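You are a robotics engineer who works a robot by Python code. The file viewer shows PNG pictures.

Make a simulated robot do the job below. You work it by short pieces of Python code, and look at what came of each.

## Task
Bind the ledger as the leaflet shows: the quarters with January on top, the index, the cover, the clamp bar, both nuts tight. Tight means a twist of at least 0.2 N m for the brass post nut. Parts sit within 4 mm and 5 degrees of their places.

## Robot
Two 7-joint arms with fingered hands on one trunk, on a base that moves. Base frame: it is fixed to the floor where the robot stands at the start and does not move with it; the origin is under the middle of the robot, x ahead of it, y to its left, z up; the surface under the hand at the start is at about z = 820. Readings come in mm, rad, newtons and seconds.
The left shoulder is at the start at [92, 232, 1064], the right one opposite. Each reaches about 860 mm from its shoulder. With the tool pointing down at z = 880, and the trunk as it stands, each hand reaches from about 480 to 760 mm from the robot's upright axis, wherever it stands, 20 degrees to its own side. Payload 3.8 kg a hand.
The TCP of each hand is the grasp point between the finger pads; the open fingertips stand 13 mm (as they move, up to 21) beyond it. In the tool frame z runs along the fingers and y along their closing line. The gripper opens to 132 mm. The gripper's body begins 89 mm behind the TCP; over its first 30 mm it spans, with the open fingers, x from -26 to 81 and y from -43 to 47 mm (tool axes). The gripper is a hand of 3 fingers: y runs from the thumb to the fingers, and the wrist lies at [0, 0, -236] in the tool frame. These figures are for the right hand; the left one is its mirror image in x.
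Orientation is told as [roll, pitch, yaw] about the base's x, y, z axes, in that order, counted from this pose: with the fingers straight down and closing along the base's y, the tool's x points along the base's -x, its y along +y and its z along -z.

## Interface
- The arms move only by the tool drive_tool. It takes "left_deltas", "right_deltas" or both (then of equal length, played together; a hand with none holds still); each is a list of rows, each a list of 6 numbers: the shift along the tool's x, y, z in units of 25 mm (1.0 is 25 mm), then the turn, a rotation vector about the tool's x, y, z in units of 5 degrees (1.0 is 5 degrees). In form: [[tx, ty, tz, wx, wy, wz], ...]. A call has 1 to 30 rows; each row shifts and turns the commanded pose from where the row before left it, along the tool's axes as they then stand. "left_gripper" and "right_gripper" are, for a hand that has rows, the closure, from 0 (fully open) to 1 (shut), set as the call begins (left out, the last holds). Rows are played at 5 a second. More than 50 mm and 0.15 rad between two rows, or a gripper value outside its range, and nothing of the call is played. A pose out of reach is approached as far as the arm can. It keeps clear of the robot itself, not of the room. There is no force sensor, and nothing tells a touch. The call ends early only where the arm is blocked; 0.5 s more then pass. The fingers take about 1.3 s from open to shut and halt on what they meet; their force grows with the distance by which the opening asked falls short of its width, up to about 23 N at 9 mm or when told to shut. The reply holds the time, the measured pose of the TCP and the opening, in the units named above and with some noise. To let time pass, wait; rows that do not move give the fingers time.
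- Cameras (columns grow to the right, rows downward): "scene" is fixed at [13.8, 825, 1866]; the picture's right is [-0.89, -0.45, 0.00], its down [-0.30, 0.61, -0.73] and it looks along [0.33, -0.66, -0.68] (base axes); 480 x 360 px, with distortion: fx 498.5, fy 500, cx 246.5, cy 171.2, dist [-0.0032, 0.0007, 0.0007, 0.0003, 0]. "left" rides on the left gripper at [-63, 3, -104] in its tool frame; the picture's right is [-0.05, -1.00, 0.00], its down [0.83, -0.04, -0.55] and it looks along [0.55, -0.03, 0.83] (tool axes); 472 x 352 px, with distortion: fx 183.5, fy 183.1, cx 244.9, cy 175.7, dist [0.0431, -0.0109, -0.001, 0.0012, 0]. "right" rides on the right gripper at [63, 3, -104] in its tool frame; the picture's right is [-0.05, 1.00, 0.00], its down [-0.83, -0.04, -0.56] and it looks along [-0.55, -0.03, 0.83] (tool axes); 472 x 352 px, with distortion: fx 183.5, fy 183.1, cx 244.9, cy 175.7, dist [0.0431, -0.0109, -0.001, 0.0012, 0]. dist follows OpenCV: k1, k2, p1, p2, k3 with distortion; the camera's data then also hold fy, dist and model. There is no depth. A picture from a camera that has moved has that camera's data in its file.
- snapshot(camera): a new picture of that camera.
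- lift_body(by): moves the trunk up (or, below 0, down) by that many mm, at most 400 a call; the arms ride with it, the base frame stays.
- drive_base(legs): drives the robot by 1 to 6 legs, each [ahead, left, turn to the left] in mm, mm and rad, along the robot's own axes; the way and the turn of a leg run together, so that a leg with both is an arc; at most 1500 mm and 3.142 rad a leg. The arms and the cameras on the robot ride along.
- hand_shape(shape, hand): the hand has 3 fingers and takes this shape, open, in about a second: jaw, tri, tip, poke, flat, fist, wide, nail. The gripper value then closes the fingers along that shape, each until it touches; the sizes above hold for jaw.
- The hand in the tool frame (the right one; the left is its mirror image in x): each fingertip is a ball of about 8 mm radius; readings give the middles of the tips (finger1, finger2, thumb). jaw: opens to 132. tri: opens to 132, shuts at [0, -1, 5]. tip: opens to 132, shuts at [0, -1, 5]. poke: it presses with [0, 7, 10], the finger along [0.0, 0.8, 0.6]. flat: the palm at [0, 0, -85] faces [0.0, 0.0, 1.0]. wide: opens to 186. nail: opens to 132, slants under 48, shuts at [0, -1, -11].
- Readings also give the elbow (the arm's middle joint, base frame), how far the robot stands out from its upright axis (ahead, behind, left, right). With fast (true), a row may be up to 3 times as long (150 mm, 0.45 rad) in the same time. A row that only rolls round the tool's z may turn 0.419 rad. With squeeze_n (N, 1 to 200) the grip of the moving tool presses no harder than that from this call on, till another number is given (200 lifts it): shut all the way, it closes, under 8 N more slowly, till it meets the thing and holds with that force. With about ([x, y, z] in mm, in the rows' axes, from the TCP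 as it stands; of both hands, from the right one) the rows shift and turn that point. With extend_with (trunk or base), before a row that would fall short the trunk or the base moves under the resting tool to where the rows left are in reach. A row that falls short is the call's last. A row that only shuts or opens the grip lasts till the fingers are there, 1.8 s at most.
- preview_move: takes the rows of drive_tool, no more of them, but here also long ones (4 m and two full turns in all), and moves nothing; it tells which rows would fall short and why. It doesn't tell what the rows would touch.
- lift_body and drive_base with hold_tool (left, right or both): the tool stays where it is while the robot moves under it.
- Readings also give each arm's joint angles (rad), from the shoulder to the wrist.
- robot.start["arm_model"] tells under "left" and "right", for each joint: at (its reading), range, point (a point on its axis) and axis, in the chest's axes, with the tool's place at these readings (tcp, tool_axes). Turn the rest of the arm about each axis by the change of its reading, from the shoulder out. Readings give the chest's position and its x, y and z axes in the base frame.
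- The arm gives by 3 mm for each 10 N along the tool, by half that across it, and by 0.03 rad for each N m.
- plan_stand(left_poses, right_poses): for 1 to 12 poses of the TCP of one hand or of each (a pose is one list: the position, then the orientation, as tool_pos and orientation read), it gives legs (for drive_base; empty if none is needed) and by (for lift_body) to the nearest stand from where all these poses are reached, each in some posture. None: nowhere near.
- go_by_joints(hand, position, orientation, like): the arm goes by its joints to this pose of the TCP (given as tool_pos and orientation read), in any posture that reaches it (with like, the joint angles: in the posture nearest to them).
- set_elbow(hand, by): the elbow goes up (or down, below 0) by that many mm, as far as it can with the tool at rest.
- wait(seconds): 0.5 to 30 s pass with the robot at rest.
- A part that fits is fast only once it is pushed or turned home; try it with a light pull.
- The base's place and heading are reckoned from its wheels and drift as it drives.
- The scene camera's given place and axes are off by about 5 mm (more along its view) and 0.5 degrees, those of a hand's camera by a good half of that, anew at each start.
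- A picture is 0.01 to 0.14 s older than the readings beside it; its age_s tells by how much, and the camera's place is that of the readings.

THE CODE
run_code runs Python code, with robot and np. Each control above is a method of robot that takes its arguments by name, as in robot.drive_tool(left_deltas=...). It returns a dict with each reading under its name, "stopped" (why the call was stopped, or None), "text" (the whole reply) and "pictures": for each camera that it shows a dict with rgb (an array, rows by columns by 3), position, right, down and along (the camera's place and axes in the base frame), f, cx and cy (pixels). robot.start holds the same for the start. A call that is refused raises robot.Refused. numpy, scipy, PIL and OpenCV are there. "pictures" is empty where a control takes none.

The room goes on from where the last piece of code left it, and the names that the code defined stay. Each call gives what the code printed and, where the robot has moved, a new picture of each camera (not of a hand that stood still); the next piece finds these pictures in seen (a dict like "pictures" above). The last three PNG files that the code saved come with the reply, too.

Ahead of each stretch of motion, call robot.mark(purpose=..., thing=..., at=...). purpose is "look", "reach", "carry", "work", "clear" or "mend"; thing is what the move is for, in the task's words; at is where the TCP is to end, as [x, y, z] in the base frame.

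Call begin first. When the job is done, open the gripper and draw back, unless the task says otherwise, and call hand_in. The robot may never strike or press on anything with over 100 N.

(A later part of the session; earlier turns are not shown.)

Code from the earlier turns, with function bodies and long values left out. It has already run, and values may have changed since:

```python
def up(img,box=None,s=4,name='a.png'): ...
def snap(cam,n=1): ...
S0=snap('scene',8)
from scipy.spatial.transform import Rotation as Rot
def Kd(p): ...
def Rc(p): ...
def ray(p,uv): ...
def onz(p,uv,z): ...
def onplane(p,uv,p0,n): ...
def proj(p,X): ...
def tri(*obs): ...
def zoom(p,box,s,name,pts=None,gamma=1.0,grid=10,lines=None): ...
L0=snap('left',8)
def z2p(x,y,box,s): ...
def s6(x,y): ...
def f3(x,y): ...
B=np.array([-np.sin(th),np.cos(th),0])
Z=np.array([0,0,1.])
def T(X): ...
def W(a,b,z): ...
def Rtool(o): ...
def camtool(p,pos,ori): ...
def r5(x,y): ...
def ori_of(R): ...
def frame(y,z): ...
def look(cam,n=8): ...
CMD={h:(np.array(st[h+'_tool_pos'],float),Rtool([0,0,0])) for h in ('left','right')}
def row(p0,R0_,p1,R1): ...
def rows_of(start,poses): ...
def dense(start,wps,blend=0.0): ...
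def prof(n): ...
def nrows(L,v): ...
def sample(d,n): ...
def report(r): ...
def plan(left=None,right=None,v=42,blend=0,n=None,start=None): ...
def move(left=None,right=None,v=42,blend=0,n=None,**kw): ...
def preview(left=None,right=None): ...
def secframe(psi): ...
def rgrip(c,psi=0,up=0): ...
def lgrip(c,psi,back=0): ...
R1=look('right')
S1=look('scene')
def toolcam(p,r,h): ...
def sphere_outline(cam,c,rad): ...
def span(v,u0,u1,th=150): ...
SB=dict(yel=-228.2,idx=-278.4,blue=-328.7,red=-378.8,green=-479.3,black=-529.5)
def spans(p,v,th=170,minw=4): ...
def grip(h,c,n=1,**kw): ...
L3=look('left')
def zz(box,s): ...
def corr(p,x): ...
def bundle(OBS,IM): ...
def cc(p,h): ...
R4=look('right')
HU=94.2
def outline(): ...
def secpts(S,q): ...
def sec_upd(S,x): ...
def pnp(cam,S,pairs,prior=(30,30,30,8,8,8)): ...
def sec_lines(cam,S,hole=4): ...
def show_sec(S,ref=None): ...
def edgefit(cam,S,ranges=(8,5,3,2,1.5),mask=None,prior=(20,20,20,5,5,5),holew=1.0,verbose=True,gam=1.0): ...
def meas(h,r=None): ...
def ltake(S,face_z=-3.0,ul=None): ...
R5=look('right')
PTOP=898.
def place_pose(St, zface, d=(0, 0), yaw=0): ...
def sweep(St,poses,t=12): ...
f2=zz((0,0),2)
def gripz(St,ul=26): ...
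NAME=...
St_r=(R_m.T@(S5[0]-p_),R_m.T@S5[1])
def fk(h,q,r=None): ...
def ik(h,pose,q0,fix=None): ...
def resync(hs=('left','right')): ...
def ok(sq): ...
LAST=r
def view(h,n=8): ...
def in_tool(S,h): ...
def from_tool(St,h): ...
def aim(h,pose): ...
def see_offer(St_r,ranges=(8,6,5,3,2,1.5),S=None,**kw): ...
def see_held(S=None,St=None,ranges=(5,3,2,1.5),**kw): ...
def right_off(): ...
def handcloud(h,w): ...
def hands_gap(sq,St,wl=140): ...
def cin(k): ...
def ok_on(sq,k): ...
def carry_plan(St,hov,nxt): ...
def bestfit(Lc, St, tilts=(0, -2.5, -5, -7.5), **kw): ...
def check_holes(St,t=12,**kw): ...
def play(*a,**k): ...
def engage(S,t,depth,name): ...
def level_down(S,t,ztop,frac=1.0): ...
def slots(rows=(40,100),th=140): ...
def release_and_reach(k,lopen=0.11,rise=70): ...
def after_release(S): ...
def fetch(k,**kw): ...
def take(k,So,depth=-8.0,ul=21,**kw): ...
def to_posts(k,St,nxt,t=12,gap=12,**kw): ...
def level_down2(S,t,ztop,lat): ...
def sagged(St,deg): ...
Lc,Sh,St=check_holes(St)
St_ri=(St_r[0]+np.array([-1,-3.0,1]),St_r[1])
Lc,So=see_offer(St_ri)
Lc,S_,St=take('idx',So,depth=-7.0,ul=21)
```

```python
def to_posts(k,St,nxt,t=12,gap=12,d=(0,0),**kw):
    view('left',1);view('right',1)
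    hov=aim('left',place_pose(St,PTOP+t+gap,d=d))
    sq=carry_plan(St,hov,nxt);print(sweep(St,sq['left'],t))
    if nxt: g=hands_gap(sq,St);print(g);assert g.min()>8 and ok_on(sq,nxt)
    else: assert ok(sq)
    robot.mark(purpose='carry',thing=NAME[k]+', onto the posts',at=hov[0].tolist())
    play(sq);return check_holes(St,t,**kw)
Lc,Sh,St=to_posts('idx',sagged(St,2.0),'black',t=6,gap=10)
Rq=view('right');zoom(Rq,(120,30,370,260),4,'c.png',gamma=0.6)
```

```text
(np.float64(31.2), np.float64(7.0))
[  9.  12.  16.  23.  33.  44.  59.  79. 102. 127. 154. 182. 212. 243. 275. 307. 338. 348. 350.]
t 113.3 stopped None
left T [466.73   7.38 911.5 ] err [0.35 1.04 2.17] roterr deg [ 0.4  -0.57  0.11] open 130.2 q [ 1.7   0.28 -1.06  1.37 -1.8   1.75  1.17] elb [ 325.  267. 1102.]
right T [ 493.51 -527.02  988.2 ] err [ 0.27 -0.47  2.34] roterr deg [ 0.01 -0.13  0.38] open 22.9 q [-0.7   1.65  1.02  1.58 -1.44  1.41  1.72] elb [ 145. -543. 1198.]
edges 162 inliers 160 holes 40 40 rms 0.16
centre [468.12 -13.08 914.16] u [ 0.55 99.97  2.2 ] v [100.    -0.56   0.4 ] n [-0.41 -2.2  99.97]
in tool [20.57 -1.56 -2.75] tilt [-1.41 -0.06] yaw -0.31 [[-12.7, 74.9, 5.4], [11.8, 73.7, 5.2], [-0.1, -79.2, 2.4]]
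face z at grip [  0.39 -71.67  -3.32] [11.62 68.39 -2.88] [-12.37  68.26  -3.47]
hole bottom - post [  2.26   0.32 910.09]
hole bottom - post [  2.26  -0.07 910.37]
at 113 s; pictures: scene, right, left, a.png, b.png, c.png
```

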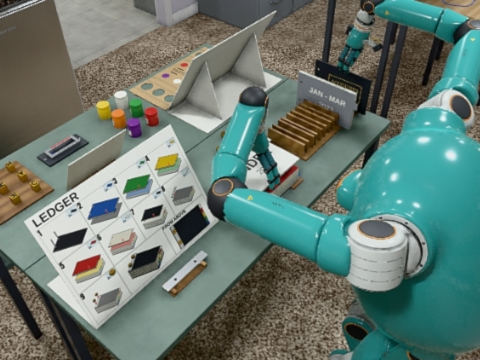

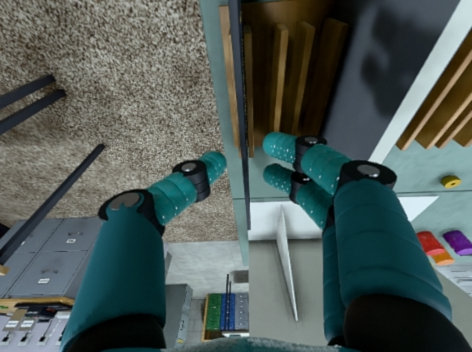

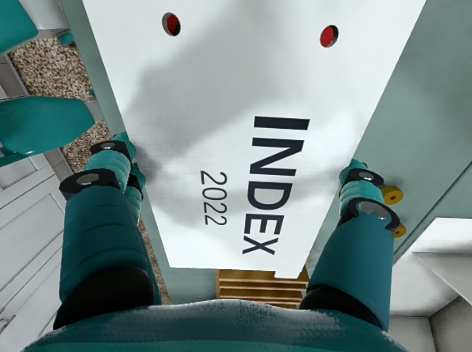

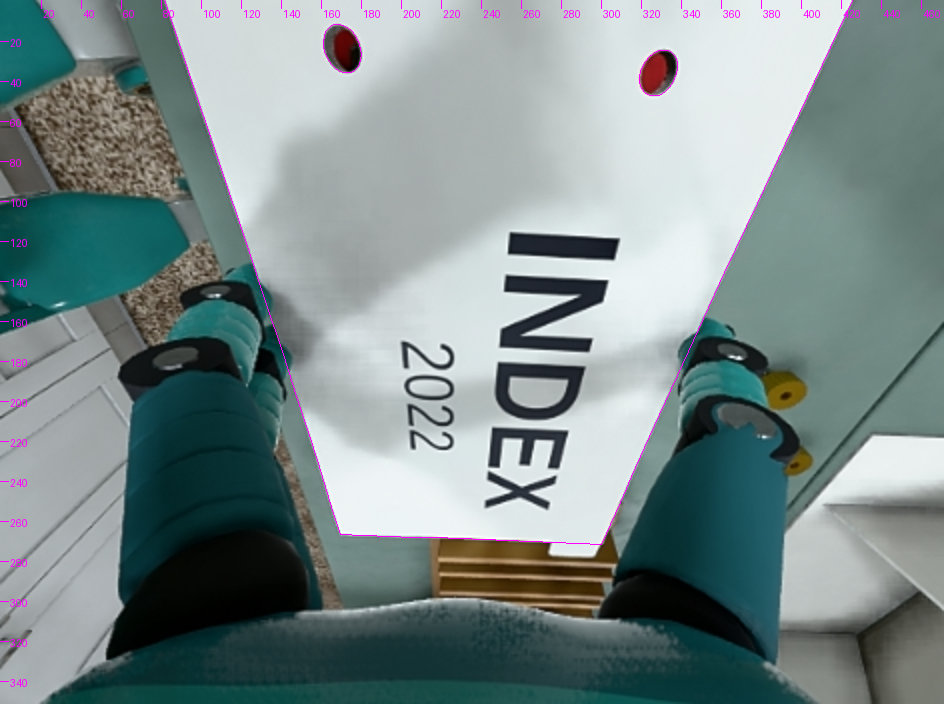

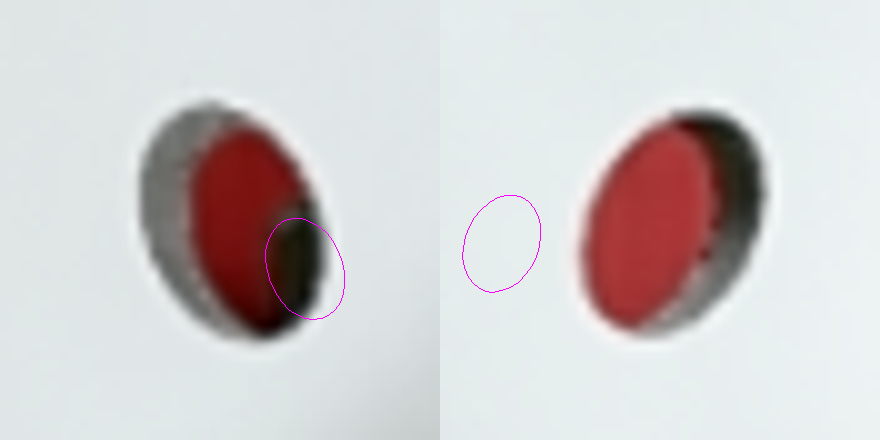

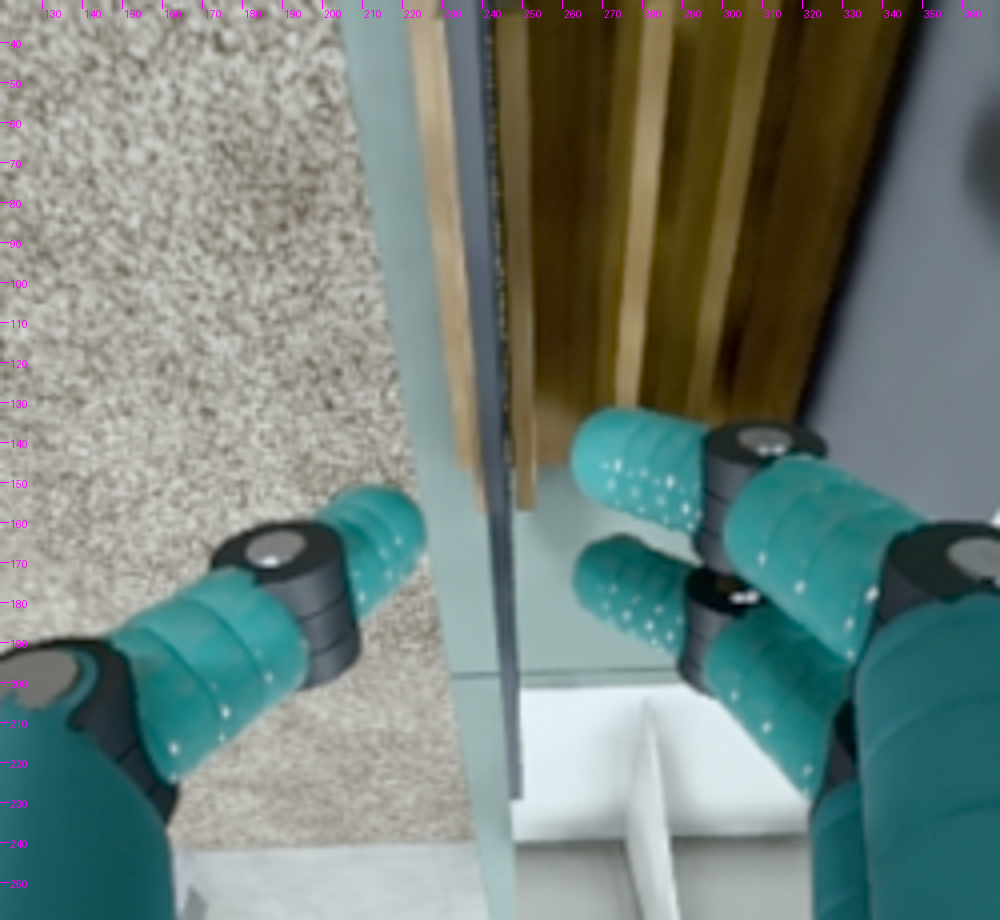

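```python
POST=W(466.55,81.1,0)
r=engage(Sh,6,9,NAME['idx'])
Lc,Sh,St=check_holes(St,6)
```

```text
lat [-2.11 -0.1  -0.  ] gap 12.2 yaw -0.32
t 114.5 stopped None
left T [465.03   5.87 891.4 ] err [ 0.34 -0.36  3.3 ] roterr deg [ 0.29 -0.68 -0.33] open 130.2 q [ 1.67  0.27 -1.08  1.38 -1.82  1.72  1.17] elb [ 324.  272. 1090.]
right T [ 493.64 -526.69  988.6 ] err [ 0.4  -0.13  2.74] roterr deg [ 0.01 -0.13  0.38] open 22.9 q [-0.7   1.65  1.02  1.58 -1.44  1.41  1.72] elb [ 149. -543. 1204.]
edges 162 inliers 159 holes 40 39 rms 0.14
centre [465.91 -14.1  894.04] u [ 0.62 99.98  2.08] v [100.    -0.63   0.42] n [-0.43 -2.07 99.98]
in tool [20.49 -1.62 -2.77] tilt [-1.34 -0.01] yaw -0.3 [[-12.7, 74.9, 5.4], [11.8, 73.7, 5.2], [-0.1, -79.2, 2.4]]
face z at grip [  0.38 -71.72  -3.26] [11.63 68.34 -2.96] [-12.36  68.21  -3.52]
hole bottom - post [ -0.02  -0.68 889.85]
hole bottom - post [ -0.03  -1.12 890.15]
at 115 s; pictures: scene, left, a.png, b.png
```

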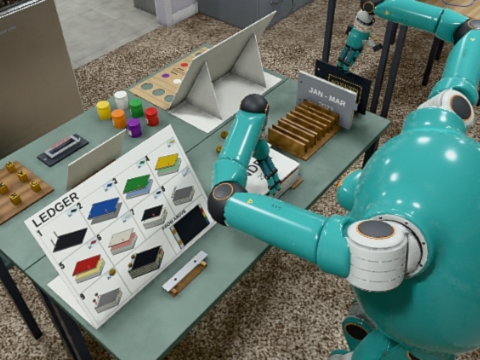

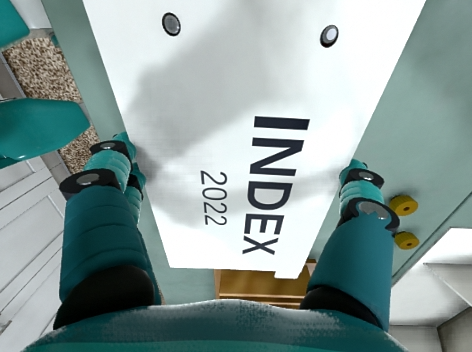

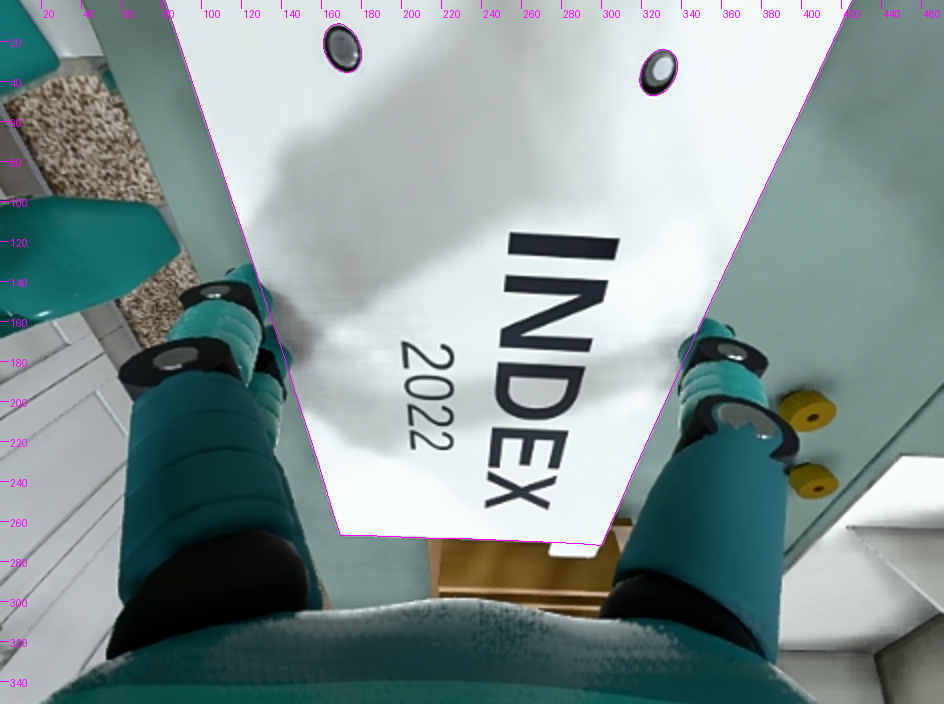

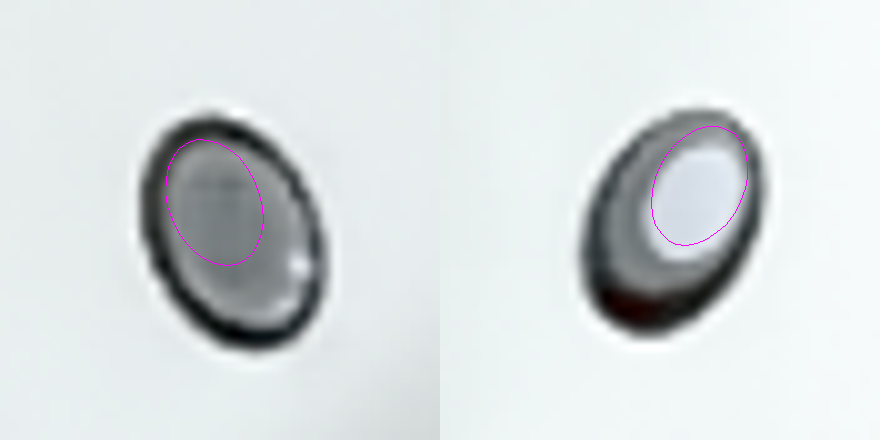

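```python
wp=level_down2(Sh,6,874.9+0.8,W(0,0.2,0))
robot.mark(purpose='carry',thing='index, down the posts',at=wp[-1][0].tolist())
r=move(left=wp,v=9,blend=3)
Lc,Sh,St=check_holes(St,6)
```

```text
t 115.3 stopped None
left T [464.9    6.86 879.1 ] err [0.22 0.45 3.77] roterr deg [ 0.39 -0.59 -0.04] open 130.2 q [ 1.64  0.28 -1.09  1.38 -1.83  1.69  1.16] elb [ 321.  269. 1081.]
right T [ 493.64 -526.69  988.6 ] err [ 0.4  -0.13  2.74] roterr deg [ 0.01 -0.13  0.38] open 22.9 q [-0.7   1.65  1.02  1.58 -1.44  1.41  1.72] elb [ 149. -543. 1204.]
edges 155 inliers 149 holes 34 30 rms 0.14
centre [466.43 -13.68 882.  ] u [  0.16 100.    -0.04] v [100.    -0.16   0.02] n [ -0.02   0.04 100.  ]
in tool [20.5  -1.72 -2.7 ] tilt [-1.33 -0.1 ] yaw -0.3 [[-11.5, 74.0, 4.2], [11.8, 73.7, 5.2], [-0.1, -79.2, 2.4]]
face z at grip [  0.38 -71.83  -3.29] [11.63 68.23 -2.78] [-12.37  68.1   -3.33]
hole bottom - post [  0.04  -0.52 875.96]
hole bottom - post [  0.03  -0.63 875.97]
at 115 s; pictures: scene, left, a.png, b.png
```

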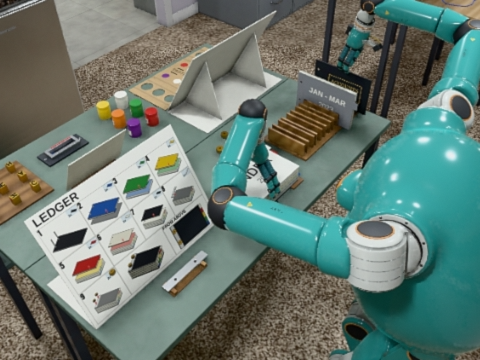

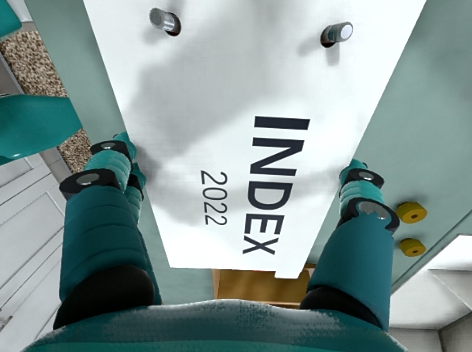

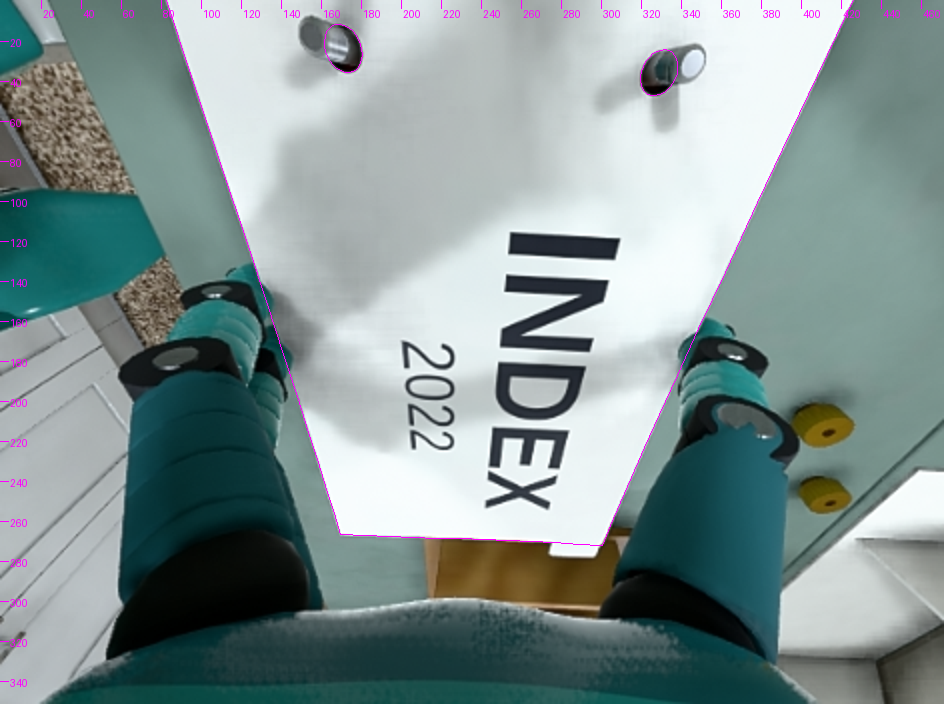

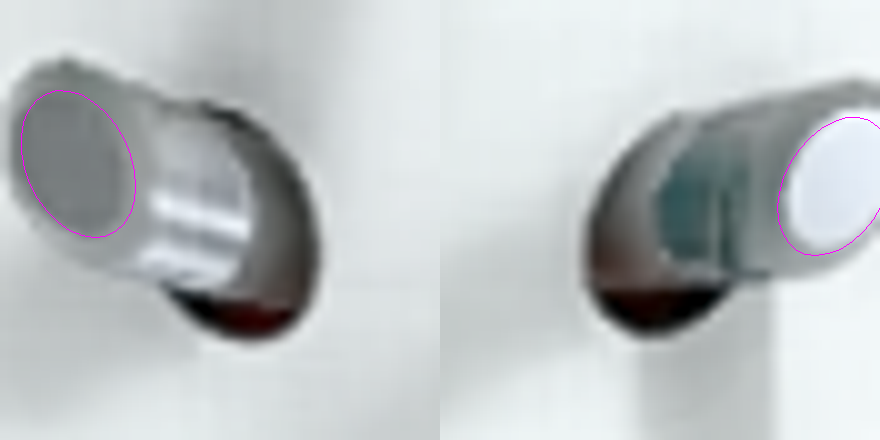

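```python
SB['black']=-527.6
r=release_and_reach('black',rise=52);Sb=after_release(Sh)
```

```text
t 117.8 stopped None
left T [464.15   8.33 930.4 ] err [-0.53  1.92  3.07] roterr deg [ 0.16 -0.64  0.02] open 165.3 q [ 1.72  0.3  -1.03  1.4  -1.76  1.76  1.18] elb [ 327.  271. 1111.]
right T [ 490.4  -528.66  957.8 ] err [ 0.12 -0.92  0.98] roterr deg [-0.12 -0.05  0.42] open 22.9 q [-0.71  1.64  0.94  1.6  -1.44  1.32  1.72] elb [ 143. -543. 1197.]
edges 192 inliers 188 holes 32 28 rms 0.12
centre [466.26 -13.78 881.32] u [  0.1  100.    -0.17] v [100.    -0.1    0.04] n [ -0.04   0.17 100.  ]
at 118 s; pictures: scene, right, left, a.png, b.png
```

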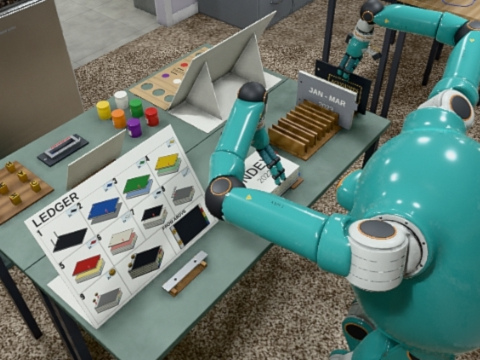

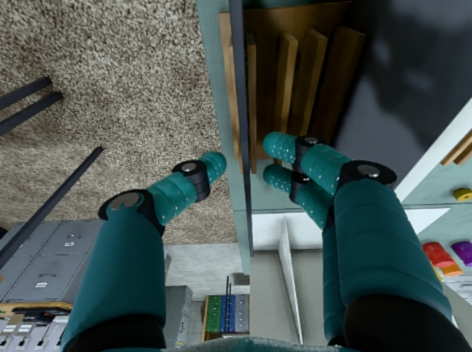

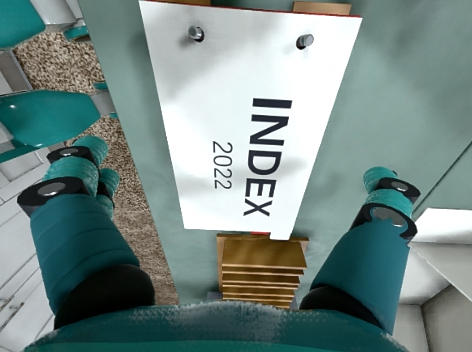

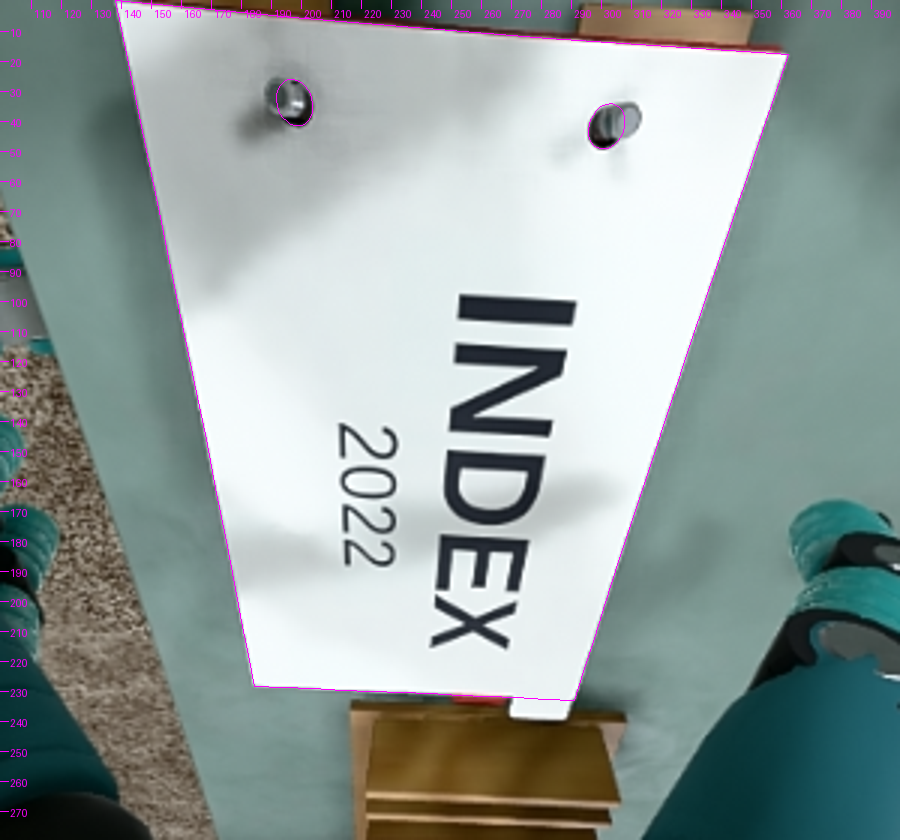

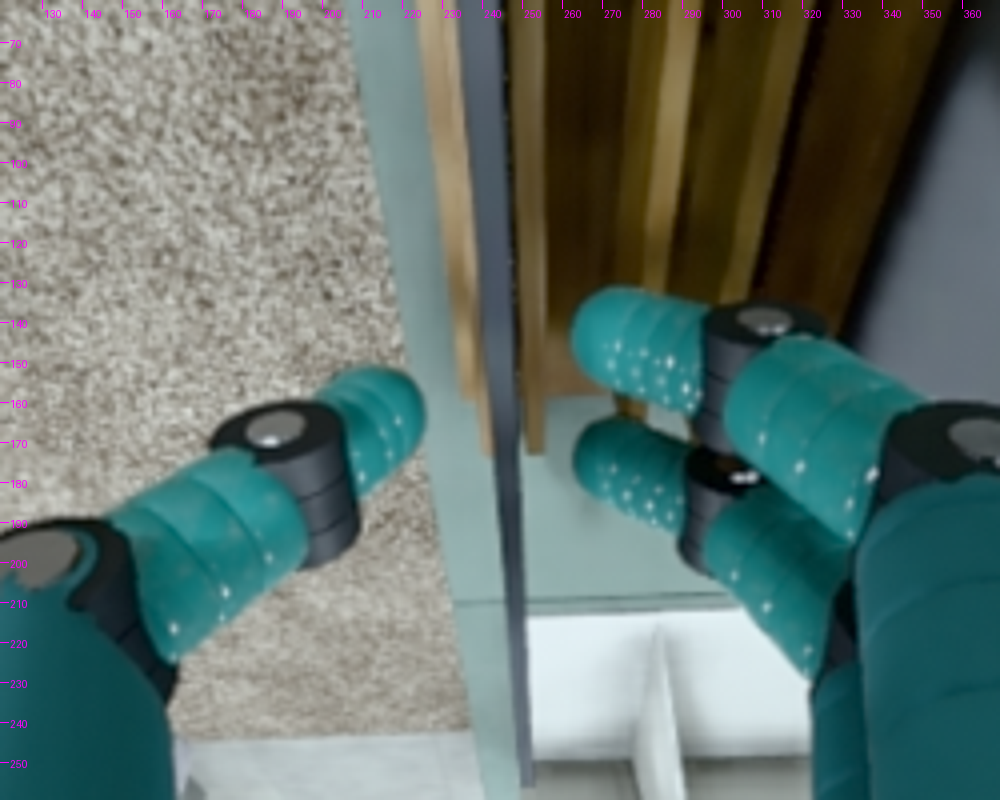

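```python
r=fetch('black')
St_ri=(St_r[0]+np.array([-1.5,-4.5,-1]),St_r[1])
Lc,So=see_offer(St_ri,gam=0.6)
```

```text
opening 0.1 [[11.6, 8.2, 5.3], [-11.2, 7.3, 5.0], [-0.2, -8.6, 4.3]]
t 123.3 stopped None
left T [ 496.97  -67.76 1063.3 ] err [-0.14  1.97  4.39] roterr deg [-0.09 -0.21  0.03] open 165.3 q [ 1.35  0.66 -1.04  1.88 -2.22  0.15  0.31] elb [ 261.  409. 1029.]
right T [ 492.41 -158.06 1124.  ] err [-3.25 -2.24  2.59] roterr deg [ 0.34 -0.05  0.44] open 0.1 q [-0.59  2.29  1.32  1.82 -1.12  1.49  2.18] elb [ 276. -422. 1314.]
edges 197 inliers 183 holes 38 30 rms 0.2
centre [ 506.72 -149.53 1063.67] u [91.41 40.51 -1.63] v [ 0.22  3.54 99.94] n [-40.54  91.36  -3.15]
in right tool [-3.27  0.15 62.28] [-1.11  2.18 57.25]
at 123 s; pictures: scene, right, left, a.png, b.png
```

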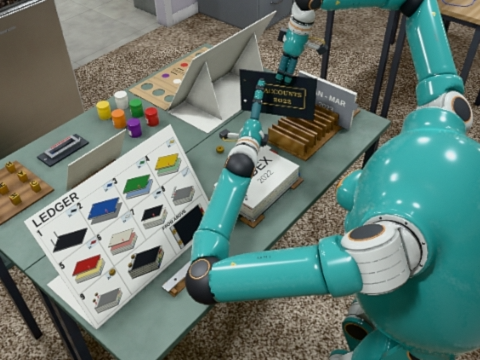

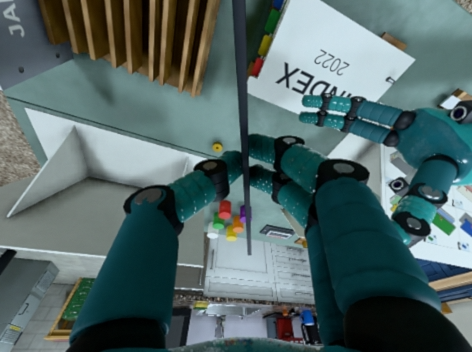

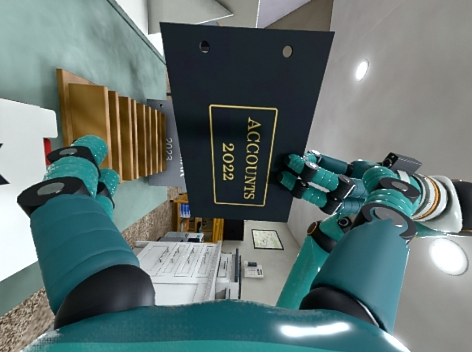

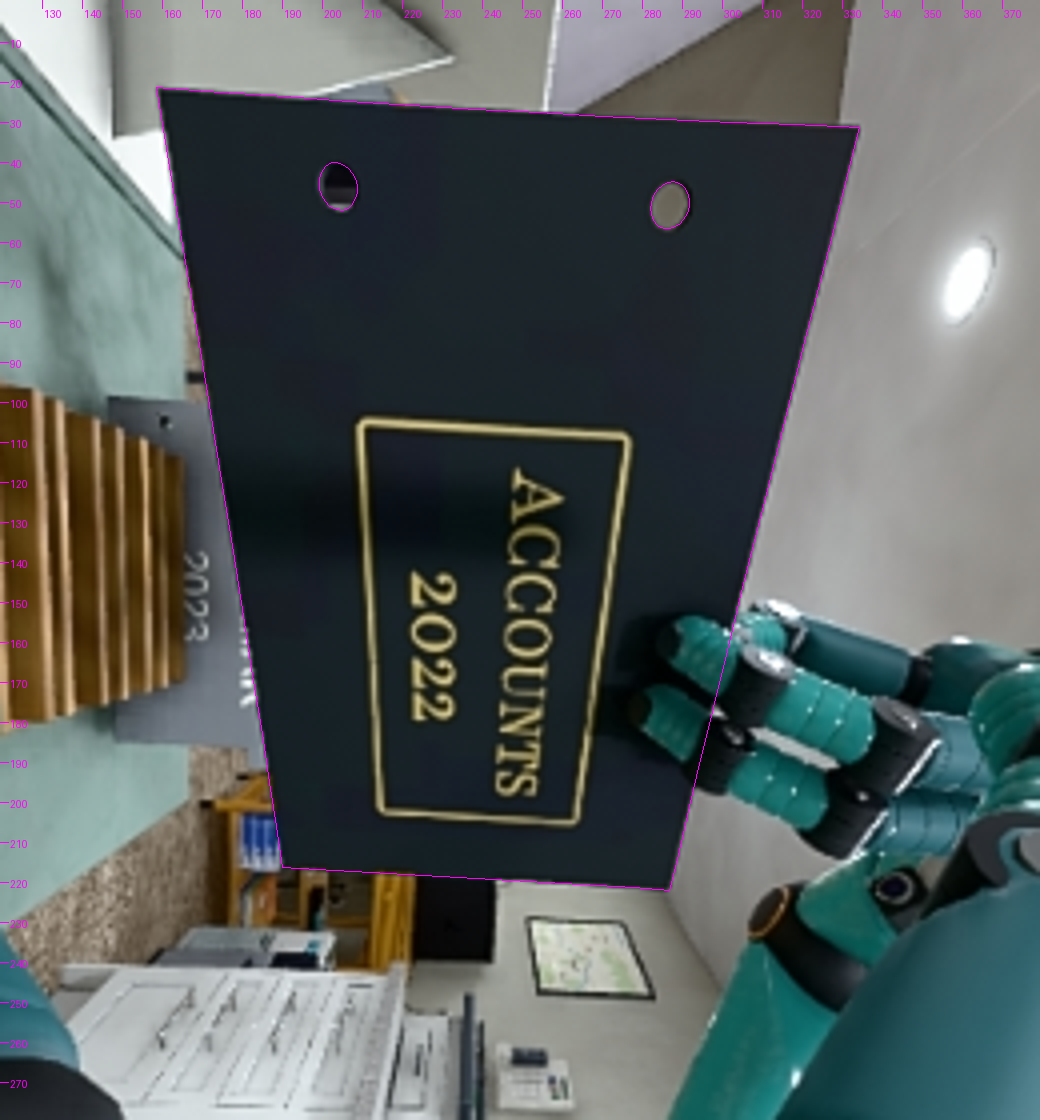

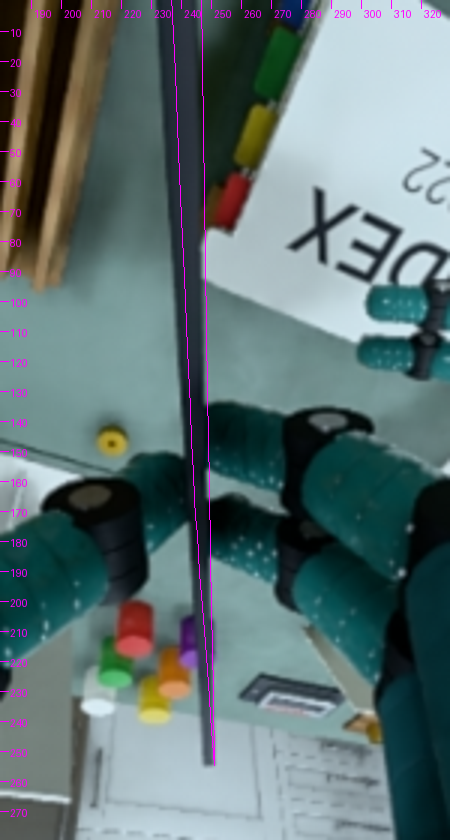

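```python
Lc,S_,St=take('black',So,depth=-7.5,ul=21,gam=0.6)
```

```text
edges 153 inliers 141 holes 28 18 rms 0.16
centre [ 507.28 -149.64 1062.52] u [91.42 40.5  -1.47] v [ 0.12  3.35 99.94] n [-40.53  91.37  -3.01]
in tool [20.62 -0.27 -8.51] tilt [ 0.15 -0.08] yaw 0.49 tips [[-11.9, 92.0, -5.7], [12.4, 91.3, -5.7], [0.5, -91.7, -7.1]] 165.3
face z at grip [ -0.6  -70.09  -8.55] [12.6  69.8  -8.39] [-11.4   70.01  -8.33]
edges 120 inliers 104 holes 18 15 rms 0.19
centre [ 506.88 -150.21 1063.41] u [91.84 39.5  -2.19] v [ 0.42  4.58 99.89] n [-39.56  91.75  -4.04]
in tool [21.29  0.27 -7.96] tilt [ 0.74 -0.53] yaw 0.79 tips [[-12.0, 75.5, 3.9], [12.1, 76.2, 3.7], [0.2, -78.5, 1.5]] 137.7
face z at grip [ -0.98 -69.42  -8.34] [12.98 70.39 -7.19] [-11.01  70.73  -6.88]
t 128.4 stopped None
left T [ 529.62 -149.84 1063.4 ] err [0.62 0.65 3.53] roterr deg [ 0.18 -0.66  0.2 ] open 133.5 q [ 1.44  0.41 -1.09  1.61 -2.2   0.1   0.25] elb [ 294.  330. 1029.]
right T [ 486.03 -159.31 1161.6 ] err [-2.46 -0.14  3.02] roterr deg [ 0.48 -0.11  0.35] open 24.6 q [-0.53  2.31  1.34  1.75 -1.07  1.57  2.16] elb [ 274. -419. 1319.]
edges 131 inliers 113 holes 16 13 rms 0.18
centre [ 507.   -150.86 1063.37] u [91.48 40.33 -2.2 ] v [ 0.55  4.2  99.91] n [-40.38  91.41  -3.62]
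in tool [21.24  0.24 -7.66] tilt [ 0.19 -0.35] yaw 0.78 tips [[-12.0, 75.5, 3.9], [12.1, 76.2, 3.7], [0.2, -78.5, 1.5]] 133.5
face z at grip [ -0.95 -69.46  -8.01] [12.96 70.36 -7.2 ] [-11.04  70.69  -7.12]
at 128 s; pictures: scene, right, left, a.png
```

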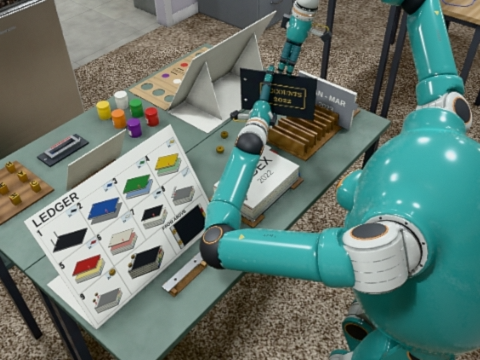

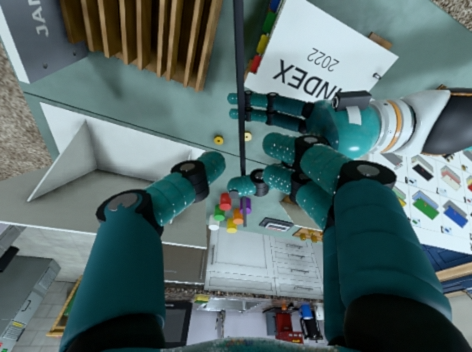

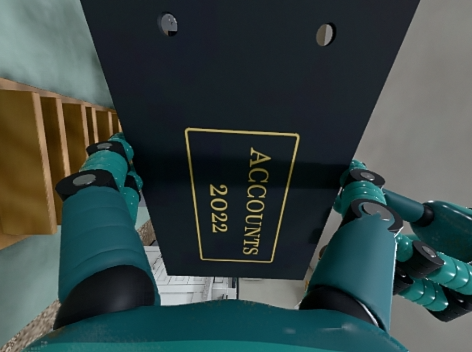

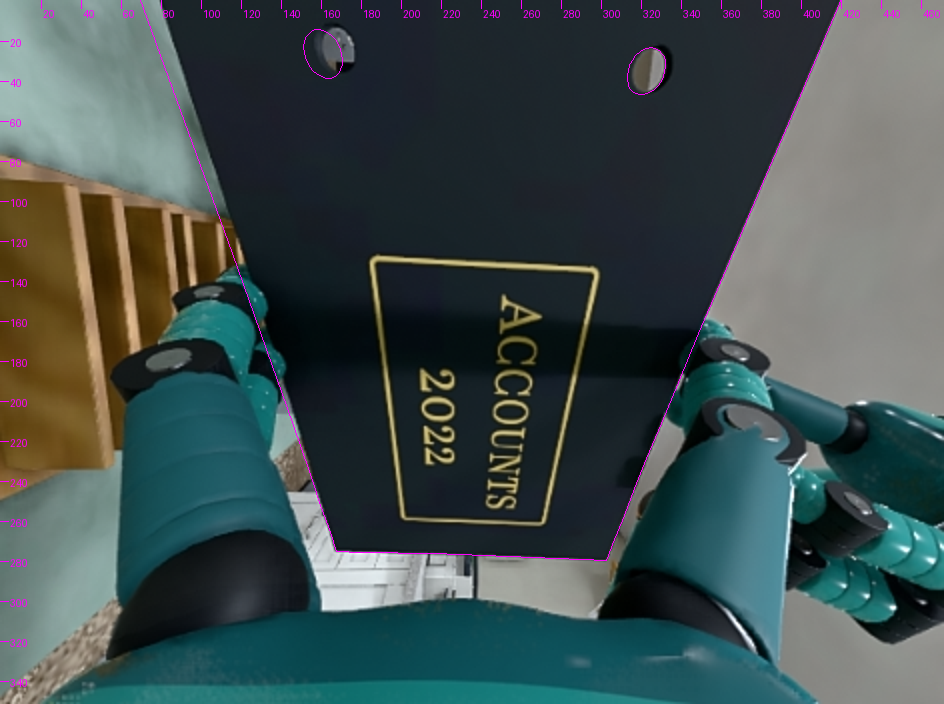

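```python
S_=pnp(Lc,S_,[((-108,-70,0),f2(334,550)),((-108,70,0),f2(608,560)),((HU,-35,0),f2(335,48)),((HU,35,0),f2(652,69))],prior=(5,5,5,3,3,3))
Lc,S_,St=see_held(S=S_,gam=0.45,ranges=(4,3,2,1.5))
zoom(Lc,(60,0,430,100),4,'b.png',lines=sec_lines(Lc,S_),gamma=0.45)
```

```text
pnp res [[0.6, 0.2], [-0.7, 0.2], [0.0, -0.0], [-0.0, -0.1]]
edges 159 inliers 146 holes 31 20 rms 0.16
centre [ 508.38 -151.71 1064.38] u [92.14 38.85 -1.13] v [-0.3   3.61 99.93] n [-38.86  92.08  -3.44]
in tool [20.33 -0.73 -6.29] tilt [ 1.14 -0.23] yaw 0.2 tips [[-12.0, 75.5, 3.9], [12.1, 76.2, 3.7], [0.2, -78.5, 1.5]] 133.5
face z at grip [ -0.24 -70.66  -6.18] [12.25 69.29 -5.84] [-11.74  69.38  -5.37]
at 128 s; pictures: a.png, b.png
```

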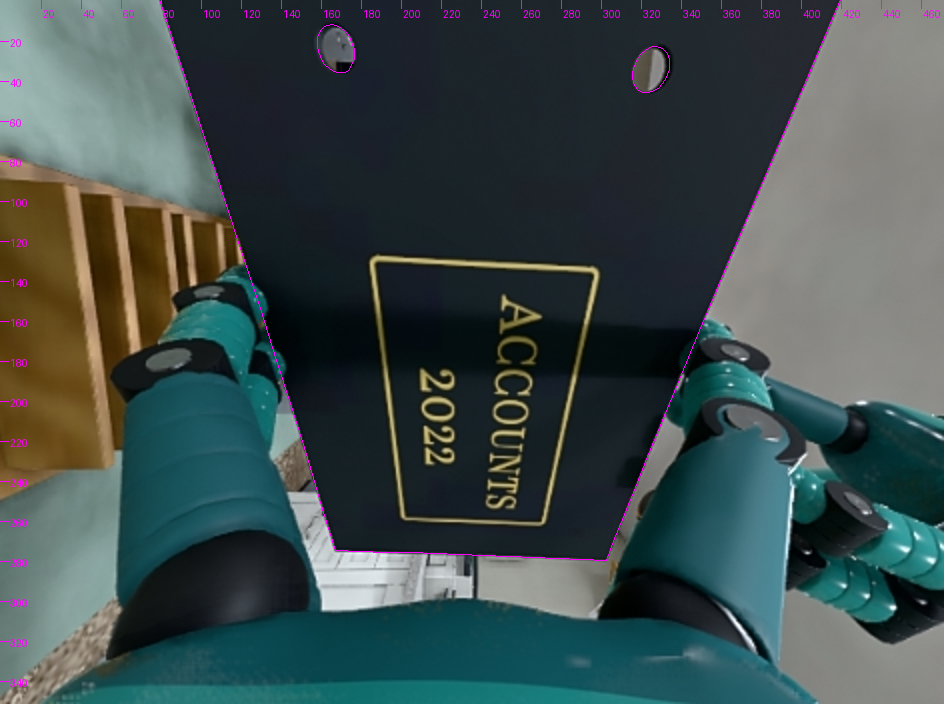

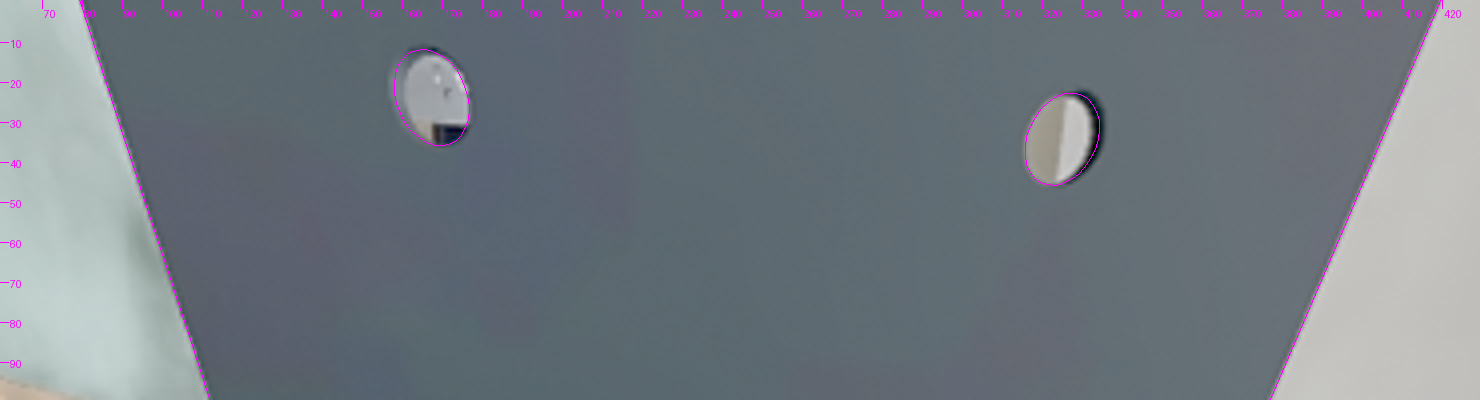

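```python
S_now=cc(look('scene'),'scene');Rq=view('right');Sc0=cc(S0,'scene');Sc1=cc(S1,'scene')
R4c=cc(R4,'right');R5c=cc(R5,'right')
zoom(S_now,(120,90,260,260),6,'a.png');zoom(cc(L0,'left'),(100,0,230,70),8,'b.png');zoom(Rq,(180,100,472,300),4,'c.png')
print('easel top right',T(tri((cc(L3,'left'),f3(761,153)),(Sc1,z2p(625,44,(120,0),4)))[0]))
print('easel top edge',T(tri((cc(R1,'right'),f3(945,829)),(Sc1,z2p(345,250,(120,0),4)))[0]))
def Rdown(psi): return Rot.from_rotvec(Z*np.radians(psi)).as_matrix()@frame(B,-Z)
q0=np.array(LAST['right_joint angles'])
for nm,p in dict(nut1=W(666,-73,833),nut2=W(703,-140,833),far=W(501.5,81,903),near=W(431.5,81,903)).items():
    q,e=ik('right',(p,Rdown(0)),q0);print(nm,q,round(e,1),T(fk('right',q)[2][3]).round())
```

```text
easel top right [ 803.6  -535.25 1085.78]
easel top edge [ 832.89 -201.75 1025.37]
nut1 [-1.15  2.57  1.19  1.54 -1.27  0.89  2.45] 128.1 [ 357. -365. 1231.]
nut2 [-1.15  2.57  1.12  1.39 -1.17  0.89  2.26] 118.5 [ 357. -366. 1229.]
far [-1.15  2.57  1.48  1.94 -1.4   1.02  2.94] 142.4 [ 356. -361. 1238.]
near [-1.15  2.57  1.5   2.04 -1.38  1.04  3.  ] 129.8 [ 356. -361. 1239.]
at 128 s; pictures: a.png, b.png, c.png
```

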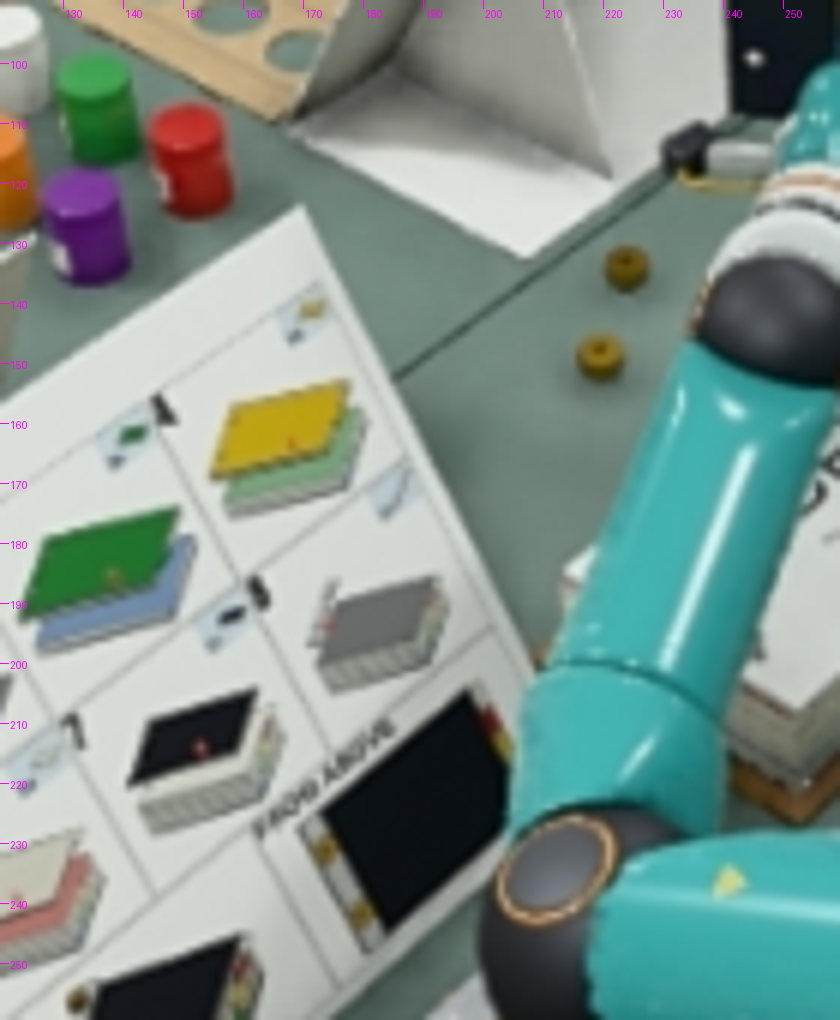

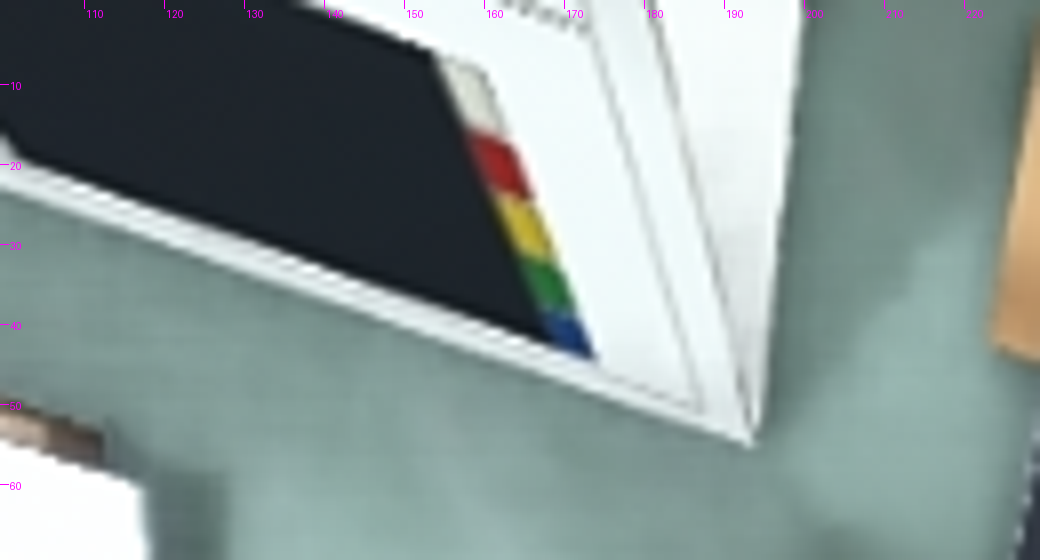

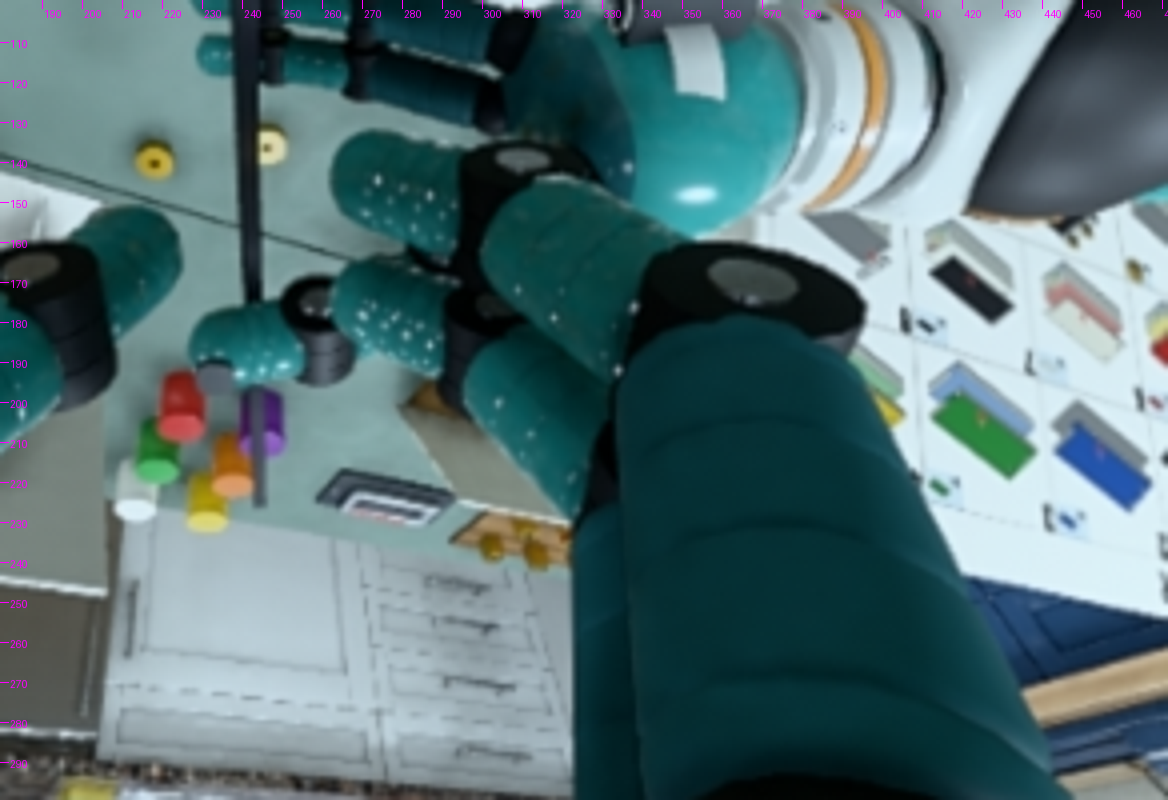

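```python
tl=onplane(S_now,z2p(301,205,(120,90),6),W(0,150.1,0),B);print('leaflet top corner',T(tl))
for nm,p in dict(nut1=W(666,-73,833),nut2=W(703,-140,833),far=W(501.5,81,903),near=W(431.5,81,903)).items():
    for q1 in (0.3,1.0,1.6,2.2):
        q,e=ik('right',(p,Rdown(0)),np.array([q1,1.5,-0.5,1.3,-1.5,1.3,2.0]),(0,q1));print(nm,q,round(e,1),T(fk('right',q)[2][3]).round())
pr,Rr=CMD['right']
for tgt in (W(666,-73,900),W(703,-140,900)):
    sq=plan(right=[(W(580,-230,1120),Rdown(10)),(tgt,Rdown(10))],v=38,blend=50);print(len(sq['right']),ok({'right':sq['right']+[(tgt-Z*67,Rdown(10))]}))
```

```text
leaflet top corner [ 626.68  150.1  1084.26]
nut1 [ 1.13  0.33 -0.    1.22 -2.8   1.95  2.02] 35.3 [ 370. -203.  954.]
nut1 [ 1.24  0.32 -0.    1.04 -2.82  1.93  1.99] 11.6 [ 387. -187.  983.]
nut1 [ 1.6   0.75 -1.26  0.95 -1.63  1.44  2.32] 0.0 [ 430. -253. 1109.]
nut1 [ 2.11  0.59 -2.57  0.97 -0.43  0.94  2.03] 3.9 [ 426. -175. 1224.]
nut2 [ 1.15  0.47 -0.    1.11 -2.72  1.87  1.92] 39.7 [ 383. -242.  974.]
nut2 [ 1.27  0.45 -0.    0.89 -2.75  1.84  1.87] 15.7 [ 401. -222. 1006.]
nut2 [ 1.6   0.76 -1.26  0.7  -1.59  1.44  2.07] 0.0 [ 430. -255. 1110.]
nut2 [ 2.02  0.67 -2.57  0.82 -0.41  1.01  1.87] 9.0 [ 432. -207. 1203.]
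far [ 1.23  0.39 -0.55  1.64 -2.23  2.01  2.83] 40.3 [ 385. -197.  977.]
far [ 1.34  0.41 -0.63  1.55 -2.13  2.01  2.87] 14.4 [ 401. -187. 1009.]
far [ 1.6   0.6  -1.04  1.51 -1.76  1.73  3.  ] 0.0 [ 430. -207. 1098.]
far [ 2.2   0.65 -1.95  1.52 -1.1   1.08  2.91] 0.0 [ 413. -174. 1268.]
near [ 1.18  0.43 -0.63  1.84 -2.13  2.01  3.  ] 47.2 [ 379. -214.  966.]
near [ 1.29  0.44 -0.69  1.74 -2.05  2.01  3.  ] 30.7 [ 396. -199.  996.]
near [ 1.38  0.44 -0.74  1.66 -1.98  2.01  3.  ] 29.6 [ 407. -186. 1023.]
near [ 2.33  0.62 -2.07  1.72 -1.01  0.93  3.  ] 13.1 [ 396. -162. 1304.]
['right hand would fall short: row 6, 7, 8, 9, 10, 11, 12, 13, 14 (row 6: joint 2 at its end (1 is at the shoulder); short by 13.0 mm and 0.0 rad; another posture of the arm reaches the last pose; with extend_with the robot looks for a place from which the rows are in reach)']
13 False
['right hand would fall short: row 6, 7, 8, 9, 10, 11, 12, 13 (row 6: joint 2 at its end (1 is at the shoulder); short by 23.0 mm and 0.0 rad; another posture of the arm reaches the last pose; with extend_with the robot looks for a place from which the rows are in reach)']
12 False
at 128 s; pictures: scene
```

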